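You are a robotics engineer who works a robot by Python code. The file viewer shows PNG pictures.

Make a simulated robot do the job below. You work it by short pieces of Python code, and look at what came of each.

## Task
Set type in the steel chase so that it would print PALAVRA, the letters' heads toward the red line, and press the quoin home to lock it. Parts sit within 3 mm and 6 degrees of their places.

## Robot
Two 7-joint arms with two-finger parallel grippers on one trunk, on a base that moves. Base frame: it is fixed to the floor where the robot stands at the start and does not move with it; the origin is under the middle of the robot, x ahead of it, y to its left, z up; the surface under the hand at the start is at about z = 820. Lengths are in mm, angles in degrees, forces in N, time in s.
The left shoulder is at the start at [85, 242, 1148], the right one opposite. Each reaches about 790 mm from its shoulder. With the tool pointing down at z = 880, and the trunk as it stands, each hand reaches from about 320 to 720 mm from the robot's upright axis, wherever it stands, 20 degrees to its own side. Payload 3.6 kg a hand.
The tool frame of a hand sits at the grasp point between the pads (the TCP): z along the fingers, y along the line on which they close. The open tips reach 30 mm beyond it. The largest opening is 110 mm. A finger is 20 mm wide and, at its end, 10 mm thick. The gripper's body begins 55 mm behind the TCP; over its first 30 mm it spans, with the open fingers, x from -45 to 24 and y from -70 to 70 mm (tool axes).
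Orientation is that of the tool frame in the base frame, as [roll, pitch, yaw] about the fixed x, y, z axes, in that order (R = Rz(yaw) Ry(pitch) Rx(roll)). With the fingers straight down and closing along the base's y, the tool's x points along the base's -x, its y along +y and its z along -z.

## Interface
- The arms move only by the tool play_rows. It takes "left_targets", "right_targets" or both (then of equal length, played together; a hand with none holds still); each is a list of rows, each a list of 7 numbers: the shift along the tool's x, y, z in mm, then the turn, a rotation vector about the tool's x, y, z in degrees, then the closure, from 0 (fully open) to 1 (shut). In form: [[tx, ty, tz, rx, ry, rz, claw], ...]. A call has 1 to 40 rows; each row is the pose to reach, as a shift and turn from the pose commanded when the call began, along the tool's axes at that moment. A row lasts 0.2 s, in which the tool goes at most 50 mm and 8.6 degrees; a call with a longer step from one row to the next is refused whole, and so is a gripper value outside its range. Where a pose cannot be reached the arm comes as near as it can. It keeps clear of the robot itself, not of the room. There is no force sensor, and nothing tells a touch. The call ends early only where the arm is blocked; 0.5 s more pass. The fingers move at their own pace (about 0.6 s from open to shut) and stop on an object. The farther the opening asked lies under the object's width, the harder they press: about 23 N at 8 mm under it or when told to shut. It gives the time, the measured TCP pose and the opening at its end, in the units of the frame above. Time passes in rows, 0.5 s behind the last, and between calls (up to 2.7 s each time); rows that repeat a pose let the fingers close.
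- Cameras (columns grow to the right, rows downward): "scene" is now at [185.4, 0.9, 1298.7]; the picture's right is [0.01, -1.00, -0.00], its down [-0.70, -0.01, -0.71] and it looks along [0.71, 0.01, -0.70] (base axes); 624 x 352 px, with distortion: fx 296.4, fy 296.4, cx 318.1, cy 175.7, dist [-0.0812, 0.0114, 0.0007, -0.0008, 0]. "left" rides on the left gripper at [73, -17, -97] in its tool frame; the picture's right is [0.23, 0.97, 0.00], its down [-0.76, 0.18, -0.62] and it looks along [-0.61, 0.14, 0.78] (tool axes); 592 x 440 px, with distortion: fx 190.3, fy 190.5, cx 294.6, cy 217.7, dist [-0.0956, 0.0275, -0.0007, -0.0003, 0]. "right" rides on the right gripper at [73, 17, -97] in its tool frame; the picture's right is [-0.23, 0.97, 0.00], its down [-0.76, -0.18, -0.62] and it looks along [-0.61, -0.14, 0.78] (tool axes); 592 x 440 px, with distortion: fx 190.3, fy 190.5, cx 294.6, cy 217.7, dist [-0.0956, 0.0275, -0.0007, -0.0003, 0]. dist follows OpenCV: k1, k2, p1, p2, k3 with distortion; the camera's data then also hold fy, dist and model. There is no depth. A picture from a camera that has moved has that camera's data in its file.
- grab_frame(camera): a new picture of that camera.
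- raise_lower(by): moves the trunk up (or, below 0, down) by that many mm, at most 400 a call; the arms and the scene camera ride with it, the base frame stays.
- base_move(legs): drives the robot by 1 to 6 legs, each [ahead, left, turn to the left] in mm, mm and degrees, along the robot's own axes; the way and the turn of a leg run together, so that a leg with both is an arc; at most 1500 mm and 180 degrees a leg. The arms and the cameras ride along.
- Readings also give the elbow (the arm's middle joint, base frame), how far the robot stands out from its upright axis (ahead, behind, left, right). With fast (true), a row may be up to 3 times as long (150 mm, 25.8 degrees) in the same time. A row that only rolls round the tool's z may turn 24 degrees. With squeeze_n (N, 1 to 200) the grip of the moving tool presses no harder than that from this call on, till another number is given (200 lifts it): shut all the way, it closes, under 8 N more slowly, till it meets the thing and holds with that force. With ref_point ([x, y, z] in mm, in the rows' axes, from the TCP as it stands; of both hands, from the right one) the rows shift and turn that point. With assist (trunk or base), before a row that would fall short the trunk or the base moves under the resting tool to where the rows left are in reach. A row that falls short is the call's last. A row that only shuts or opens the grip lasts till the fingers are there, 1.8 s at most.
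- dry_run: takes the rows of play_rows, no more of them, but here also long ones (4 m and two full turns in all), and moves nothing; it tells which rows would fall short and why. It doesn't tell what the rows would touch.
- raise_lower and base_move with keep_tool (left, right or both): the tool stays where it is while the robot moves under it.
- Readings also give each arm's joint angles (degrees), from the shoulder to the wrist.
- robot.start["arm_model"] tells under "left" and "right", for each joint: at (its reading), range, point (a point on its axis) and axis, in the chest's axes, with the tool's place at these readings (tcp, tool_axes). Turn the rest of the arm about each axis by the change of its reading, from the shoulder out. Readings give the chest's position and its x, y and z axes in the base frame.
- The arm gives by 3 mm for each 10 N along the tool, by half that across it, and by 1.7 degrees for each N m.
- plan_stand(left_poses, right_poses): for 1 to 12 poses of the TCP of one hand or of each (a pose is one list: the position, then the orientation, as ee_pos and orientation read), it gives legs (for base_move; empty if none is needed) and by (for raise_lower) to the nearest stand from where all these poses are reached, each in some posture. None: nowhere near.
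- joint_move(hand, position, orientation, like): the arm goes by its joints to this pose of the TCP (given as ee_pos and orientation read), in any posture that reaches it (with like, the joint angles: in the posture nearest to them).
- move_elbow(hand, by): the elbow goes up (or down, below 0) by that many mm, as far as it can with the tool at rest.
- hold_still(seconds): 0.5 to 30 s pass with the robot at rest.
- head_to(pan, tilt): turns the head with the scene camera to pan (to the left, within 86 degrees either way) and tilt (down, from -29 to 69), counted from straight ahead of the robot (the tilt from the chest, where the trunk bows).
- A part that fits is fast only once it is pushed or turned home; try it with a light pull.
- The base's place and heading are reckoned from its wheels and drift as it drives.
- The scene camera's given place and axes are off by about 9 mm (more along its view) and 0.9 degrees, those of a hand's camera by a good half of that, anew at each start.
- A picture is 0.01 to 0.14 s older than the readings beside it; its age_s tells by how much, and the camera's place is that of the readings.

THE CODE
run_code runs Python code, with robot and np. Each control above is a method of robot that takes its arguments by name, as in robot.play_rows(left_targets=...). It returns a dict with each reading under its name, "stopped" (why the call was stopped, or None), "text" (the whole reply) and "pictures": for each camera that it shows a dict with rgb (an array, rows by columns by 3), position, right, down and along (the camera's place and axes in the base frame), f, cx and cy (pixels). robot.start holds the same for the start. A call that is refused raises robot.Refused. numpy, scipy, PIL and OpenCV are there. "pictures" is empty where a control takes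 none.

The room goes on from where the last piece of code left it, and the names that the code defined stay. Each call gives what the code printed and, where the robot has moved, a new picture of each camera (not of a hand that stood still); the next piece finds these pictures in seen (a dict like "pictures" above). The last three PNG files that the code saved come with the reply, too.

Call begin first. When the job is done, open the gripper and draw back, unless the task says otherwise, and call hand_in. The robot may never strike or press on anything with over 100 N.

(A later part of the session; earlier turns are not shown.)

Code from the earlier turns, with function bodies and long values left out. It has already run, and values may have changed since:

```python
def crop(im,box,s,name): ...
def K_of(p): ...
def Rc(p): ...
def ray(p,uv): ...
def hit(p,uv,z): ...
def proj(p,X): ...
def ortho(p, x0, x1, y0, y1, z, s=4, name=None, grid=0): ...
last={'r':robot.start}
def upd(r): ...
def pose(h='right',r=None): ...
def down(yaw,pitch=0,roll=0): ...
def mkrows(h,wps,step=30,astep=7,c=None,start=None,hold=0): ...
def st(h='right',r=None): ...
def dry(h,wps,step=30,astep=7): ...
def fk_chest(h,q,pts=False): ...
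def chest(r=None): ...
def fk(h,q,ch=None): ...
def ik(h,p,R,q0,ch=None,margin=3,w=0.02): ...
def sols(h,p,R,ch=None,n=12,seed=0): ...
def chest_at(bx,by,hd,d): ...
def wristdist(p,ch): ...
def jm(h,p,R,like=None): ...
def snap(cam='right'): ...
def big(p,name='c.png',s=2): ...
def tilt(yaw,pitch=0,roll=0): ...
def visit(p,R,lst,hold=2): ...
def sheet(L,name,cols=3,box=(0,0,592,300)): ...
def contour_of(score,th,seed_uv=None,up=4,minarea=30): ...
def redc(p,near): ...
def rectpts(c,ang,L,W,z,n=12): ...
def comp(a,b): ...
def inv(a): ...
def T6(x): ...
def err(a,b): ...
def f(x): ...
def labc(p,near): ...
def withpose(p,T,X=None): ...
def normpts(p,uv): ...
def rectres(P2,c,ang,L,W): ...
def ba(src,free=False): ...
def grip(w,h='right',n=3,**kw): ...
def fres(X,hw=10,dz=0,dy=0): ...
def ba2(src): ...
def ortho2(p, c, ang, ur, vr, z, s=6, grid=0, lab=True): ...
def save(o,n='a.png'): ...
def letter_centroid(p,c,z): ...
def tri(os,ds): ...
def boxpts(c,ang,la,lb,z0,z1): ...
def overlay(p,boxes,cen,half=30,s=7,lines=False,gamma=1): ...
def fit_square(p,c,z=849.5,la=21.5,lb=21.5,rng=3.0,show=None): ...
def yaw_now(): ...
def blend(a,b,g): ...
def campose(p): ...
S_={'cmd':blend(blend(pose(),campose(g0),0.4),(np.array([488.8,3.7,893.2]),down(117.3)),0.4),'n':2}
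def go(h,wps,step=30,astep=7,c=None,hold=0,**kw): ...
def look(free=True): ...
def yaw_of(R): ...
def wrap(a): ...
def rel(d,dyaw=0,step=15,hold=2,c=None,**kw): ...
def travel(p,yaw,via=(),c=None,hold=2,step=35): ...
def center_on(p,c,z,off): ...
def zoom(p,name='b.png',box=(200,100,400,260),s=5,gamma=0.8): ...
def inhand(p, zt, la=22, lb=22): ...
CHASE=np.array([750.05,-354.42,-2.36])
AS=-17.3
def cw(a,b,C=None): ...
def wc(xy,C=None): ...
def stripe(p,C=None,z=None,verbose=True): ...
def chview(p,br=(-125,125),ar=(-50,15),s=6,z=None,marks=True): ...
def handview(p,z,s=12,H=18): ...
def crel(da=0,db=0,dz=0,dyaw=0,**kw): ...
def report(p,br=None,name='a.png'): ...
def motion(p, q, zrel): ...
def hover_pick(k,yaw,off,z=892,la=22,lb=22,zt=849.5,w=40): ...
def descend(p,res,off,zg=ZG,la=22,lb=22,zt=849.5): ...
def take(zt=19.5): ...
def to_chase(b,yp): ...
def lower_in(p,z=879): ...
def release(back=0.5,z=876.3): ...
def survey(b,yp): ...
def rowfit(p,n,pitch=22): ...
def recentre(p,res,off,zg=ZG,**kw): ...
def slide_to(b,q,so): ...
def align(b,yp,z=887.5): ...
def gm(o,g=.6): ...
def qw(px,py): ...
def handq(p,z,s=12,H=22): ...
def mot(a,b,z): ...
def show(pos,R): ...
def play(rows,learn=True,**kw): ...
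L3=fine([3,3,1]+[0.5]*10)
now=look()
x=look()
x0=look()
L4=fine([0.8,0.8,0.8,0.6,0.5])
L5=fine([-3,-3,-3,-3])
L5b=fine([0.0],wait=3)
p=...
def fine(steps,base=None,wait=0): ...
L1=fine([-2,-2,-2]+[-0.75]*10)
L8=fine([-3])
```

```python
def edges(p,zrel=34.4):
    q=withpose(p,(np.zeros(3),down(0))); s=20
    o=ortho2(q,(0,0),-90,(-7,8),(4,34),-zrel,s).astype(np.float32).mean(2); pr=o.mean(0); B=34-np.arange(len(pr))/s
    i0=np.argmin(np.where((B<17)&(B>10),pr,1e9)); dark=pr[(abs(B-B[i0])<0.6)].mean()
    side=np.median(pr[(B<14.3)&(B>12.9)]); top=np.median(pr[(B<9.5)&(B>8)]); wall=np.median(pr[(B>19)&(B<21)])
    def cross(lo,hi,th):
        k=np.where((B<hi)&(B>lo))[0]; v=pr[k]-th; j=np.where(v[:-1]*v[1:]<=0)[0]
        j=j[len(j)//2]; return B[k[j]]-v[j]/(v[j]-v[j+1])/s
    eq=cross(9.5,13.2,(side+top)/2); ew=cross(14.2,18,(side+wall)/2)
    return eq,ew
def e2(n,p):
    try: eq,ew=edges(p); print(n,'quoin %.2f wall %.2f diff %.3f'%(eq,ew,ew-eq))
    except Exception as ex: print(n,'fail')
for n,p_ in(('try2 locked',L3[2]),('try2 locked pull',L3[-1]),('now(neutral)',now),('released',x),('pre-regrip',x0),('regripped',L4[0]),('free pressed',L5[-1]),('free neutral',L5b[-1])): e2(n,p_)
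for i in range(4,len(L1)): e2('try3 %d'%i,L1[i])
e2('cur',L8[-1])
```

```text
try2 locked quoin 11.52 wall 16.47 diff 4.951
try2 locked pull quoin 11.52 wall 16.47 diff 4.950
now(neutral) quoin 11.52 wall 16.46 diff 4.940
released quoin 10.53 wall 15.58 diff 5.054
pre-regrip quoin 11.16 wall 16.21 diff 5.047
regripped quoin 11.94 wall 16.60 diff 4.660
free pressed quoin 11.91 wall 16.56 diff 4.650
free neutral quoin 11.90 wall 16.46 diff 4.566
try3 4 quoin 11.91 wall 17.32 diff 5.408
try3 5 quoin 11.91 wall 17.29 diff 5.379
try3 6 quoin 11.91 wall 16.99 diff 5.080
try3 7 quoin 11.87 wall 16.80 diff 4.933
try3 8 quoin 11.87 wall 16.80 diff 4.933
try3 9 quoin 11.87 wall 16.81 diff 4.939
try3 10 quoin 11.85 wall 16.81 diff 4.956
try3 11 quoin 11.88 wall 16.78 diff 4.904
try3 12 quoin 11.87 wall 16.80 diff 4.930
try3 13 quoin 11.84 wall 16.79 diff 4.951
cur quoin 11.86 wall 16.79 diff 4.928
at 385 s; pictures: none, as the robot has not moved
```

```python
grip(44); rl=look(); e2('released',rl); print(mot(L8[-1],rl,41))
upd(robot.hold_still(seconds=2)); e2('released+2s',look())
crel(0,0,35,learn=False,hold=1)
grip(90)
travel([*cw(AS-17,-45),955],87.64); F1=look(); s1=stripe(F1)
travel([*cw(AS+17,60),955],-92.36); F2=look(); s2=stripe(F2)
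save(np.vstack([chview(F1,ar=(-62,25),z=856,marks=False),chview(F2,ar=(-62,25),z=856,marks=False)]))
for F,s_ in((F1,s1),(F2,s2)):
    print('cam',wc(F['position']))
    for i in range(7):
        r_,o=fit_square(F,(*cw(AS,-81.7+21.9*i),CHASE[2]),z=856,la=22,lb=22,rng=2); print('PALAVRA'[i],wc(r_[:2]),round(r_[2]-CHASE[2],1))
```

```text
released quoin 12.31 wall 17.24 diff 4.936
(array([-0.52, -0.41, -0.23]), 0.9500913454463652)
released+2s quoin 12.22 wall 17.16 diff 4.942
stripe b -90.8 73.0 n 801 a0 0.15 dang -0.01 mean a 0.15 w 5.59 rms 0.06 ends [None, -95.06]
stripe b -64.8 51.2 n 572 a0 -1.31 dang 0.12 mean a -1.30 w 5.40 rms 0.05 ends [93.0, None]
cam [-18.44  28.85]
P [-17.87 -82.77] -0.9
A [-14.92 -57.3 ] 2.9
L [-14.55 -35.16] 1.6
A [-14.63 -17.3 ] -0.0
V [-17.87   8.58] 0.0
R [-17.74  26.74] -0.1
A [-17.73  48.66] -1.0
cam [-17.25 -12.04]
P [-19.3 -83.7] 0.0
A [-15.79 -59.34] 0.9
L [-15.73 -37.33] 0.0
A [-15.94 -15.31] -0.7
V [-19.23   5.32] 0.0
R [-19.2   28.75] -1.1
A [-18.84  50.65] -0.9
at 397 s; pictures: scene, right, a.png
```

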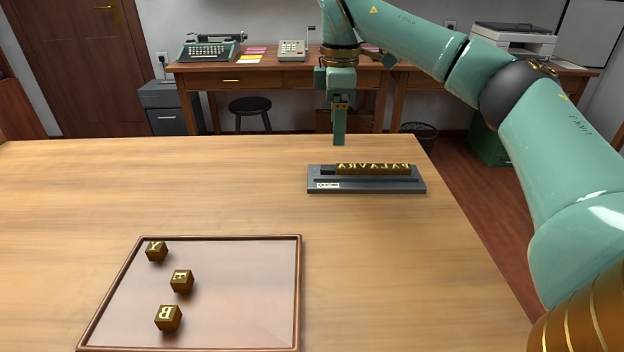

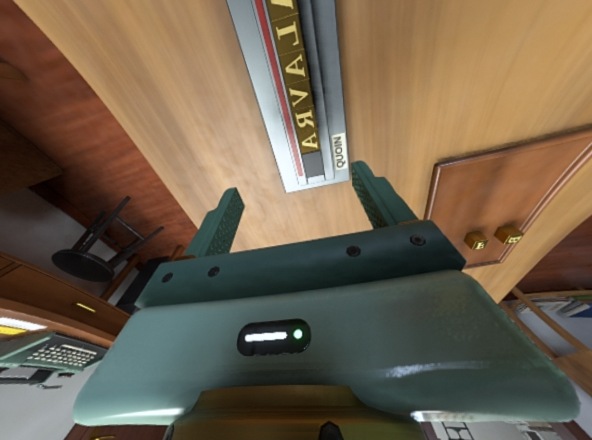

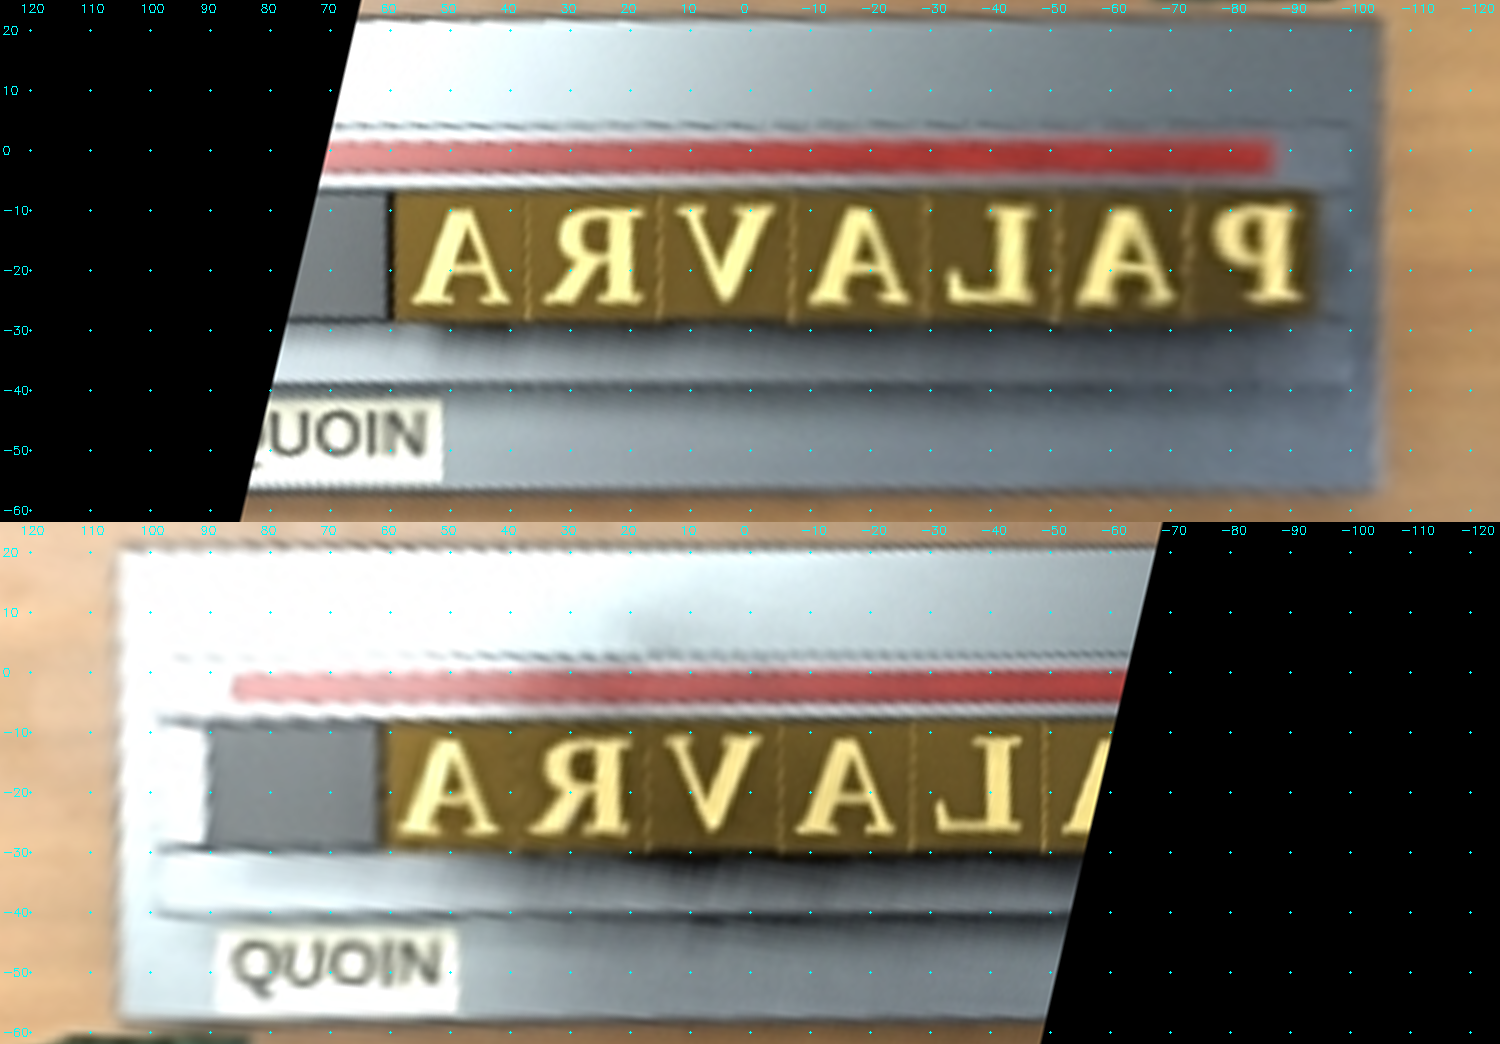

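```python
travel([*cw(AS+10,0),965],-92.36,c=0.0); F3=look(); stripe(F3)
o=ortho2(F3,CHASE,CHASE[2],(-62,25),(-120,120),856,6)
save(np.vstack([o,o[:,::-1]]))
travel([600,-480,1040],-60); st(); st('left')
```

```text
stripe b -90.8 -14.6 n 382 a0 -0.40 dang 0.01 mean a -0.39 w 5.48 rms 0.07 ends [93.12, -92.01]
NOT DONE right hand would fall short: row 4, 5, 6 (row 4: joint 6 at its end (1 is at the shoulder); short by 19.0 mm and 3.0 degrees; another posture of the arm reaches the last pose; with assist the robot looks for a place from which the rows are in reach)
right [744.1, -353.5, 965.3] [-179.9, -0.1, -92.5] w 110.2 q [120.1, 72.1, -83.6, 82.1, -142.0, 139.0, 90.8] elb [547.8, -546.8, 1064.2] chest [96.6, -241.9, 1040.7] t 398.3
left [113.7, 220.0, 984.1] [-160.1, -8.4, -102.3] w 110.0 q [93.3, 82.6, -48.4, 120.4, 155.5, -118.8, 121.3] elb [-202.8, 224.6, 1039.3] chest [96.6, -241.9, 1040.7] t 398.3
at 398 s; pictures: scene, right, a.png
```

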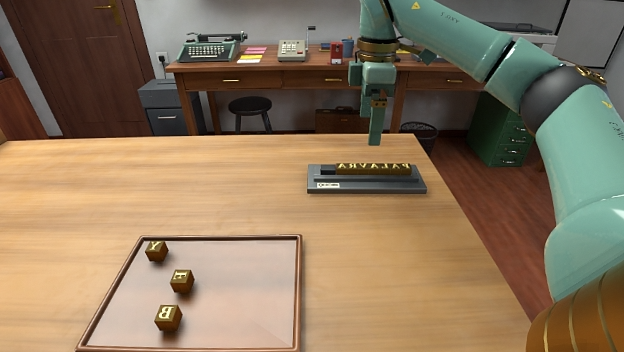

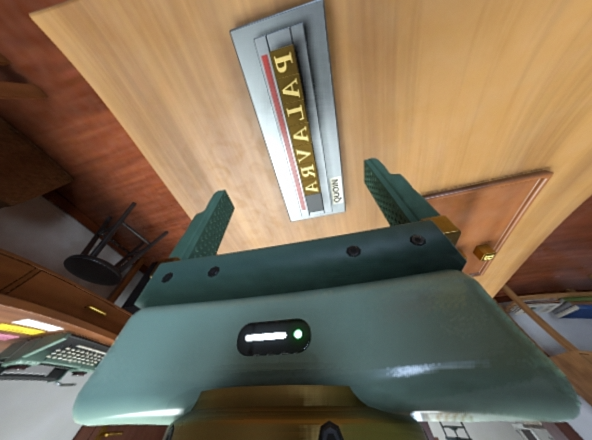

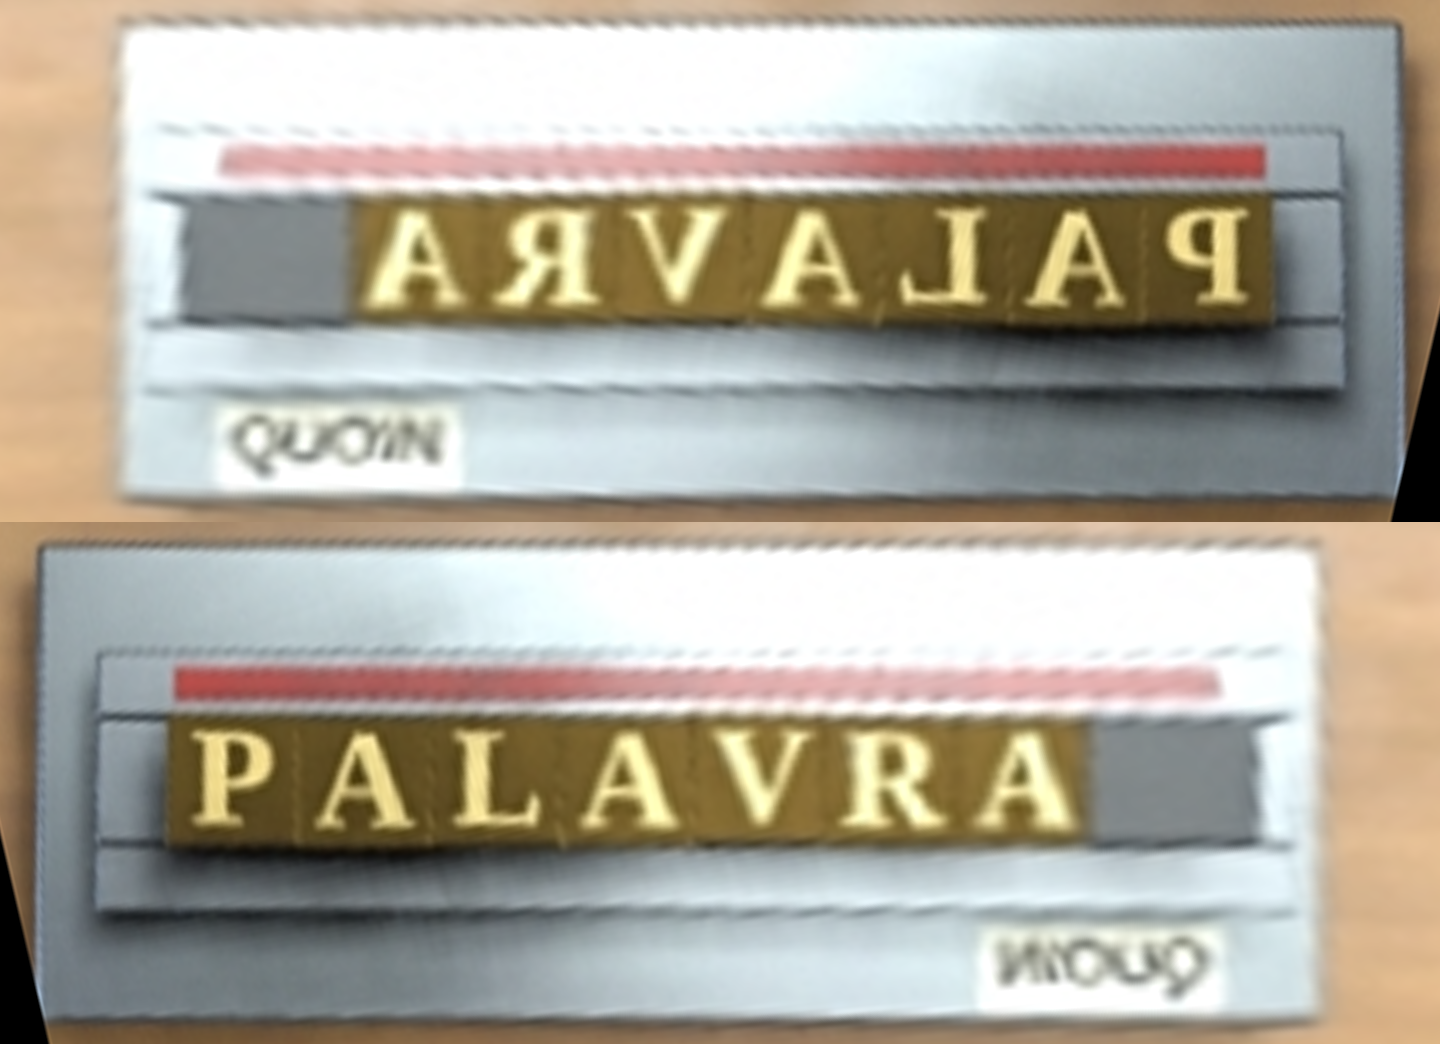

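```python
print(travel([560,-300,1020],-20)); st()
upd(robot.hold_still(seconds=2))
s=robot.grab_frame(camera='scene')['pictures']['scene']
crop(s['rgb'],(290,145,440,210),8,'a.png')
```

```text
True
right [559.9, -300.0, 1018.8] [179.6, 0.0, -19.5] w 110.2 q [132.0, 73.1, -82.2, 118.7, -128.8, 149.3, 50.4] elb [541.8, -559.7, 1087.8] chest [96.6, -242.2, 1040.7] t 400.9
at 403 s; pictures: scene, right, a.png
```

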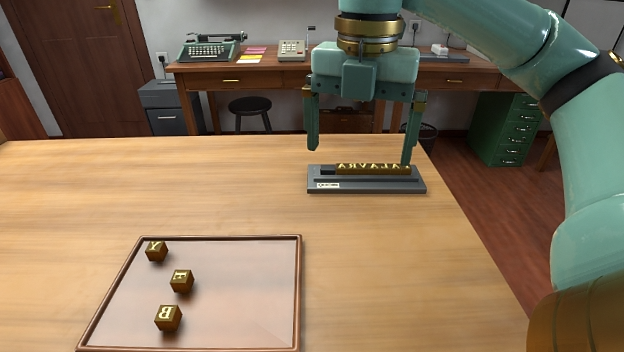

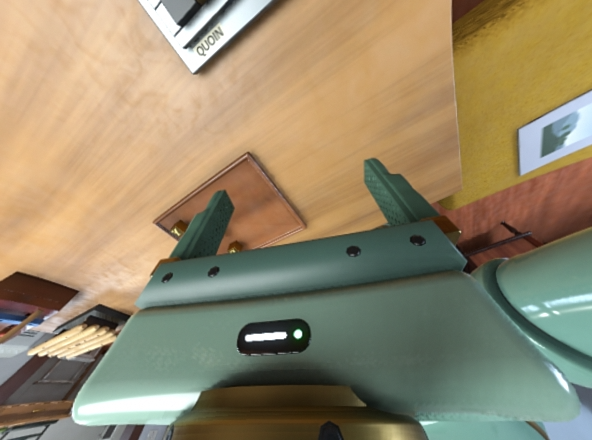

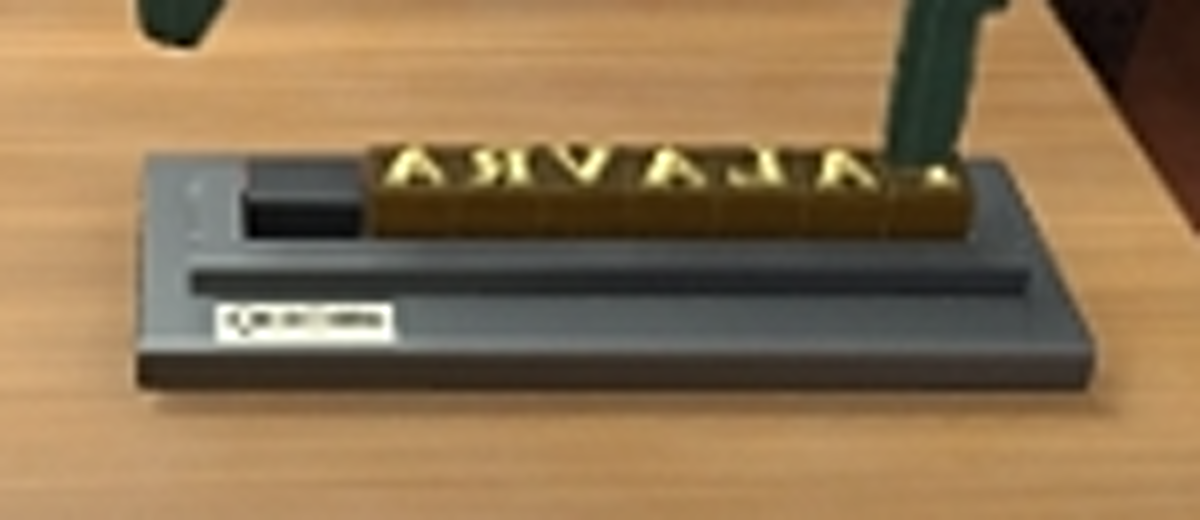

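Request:
hand_in()

```text
Handed in.
```

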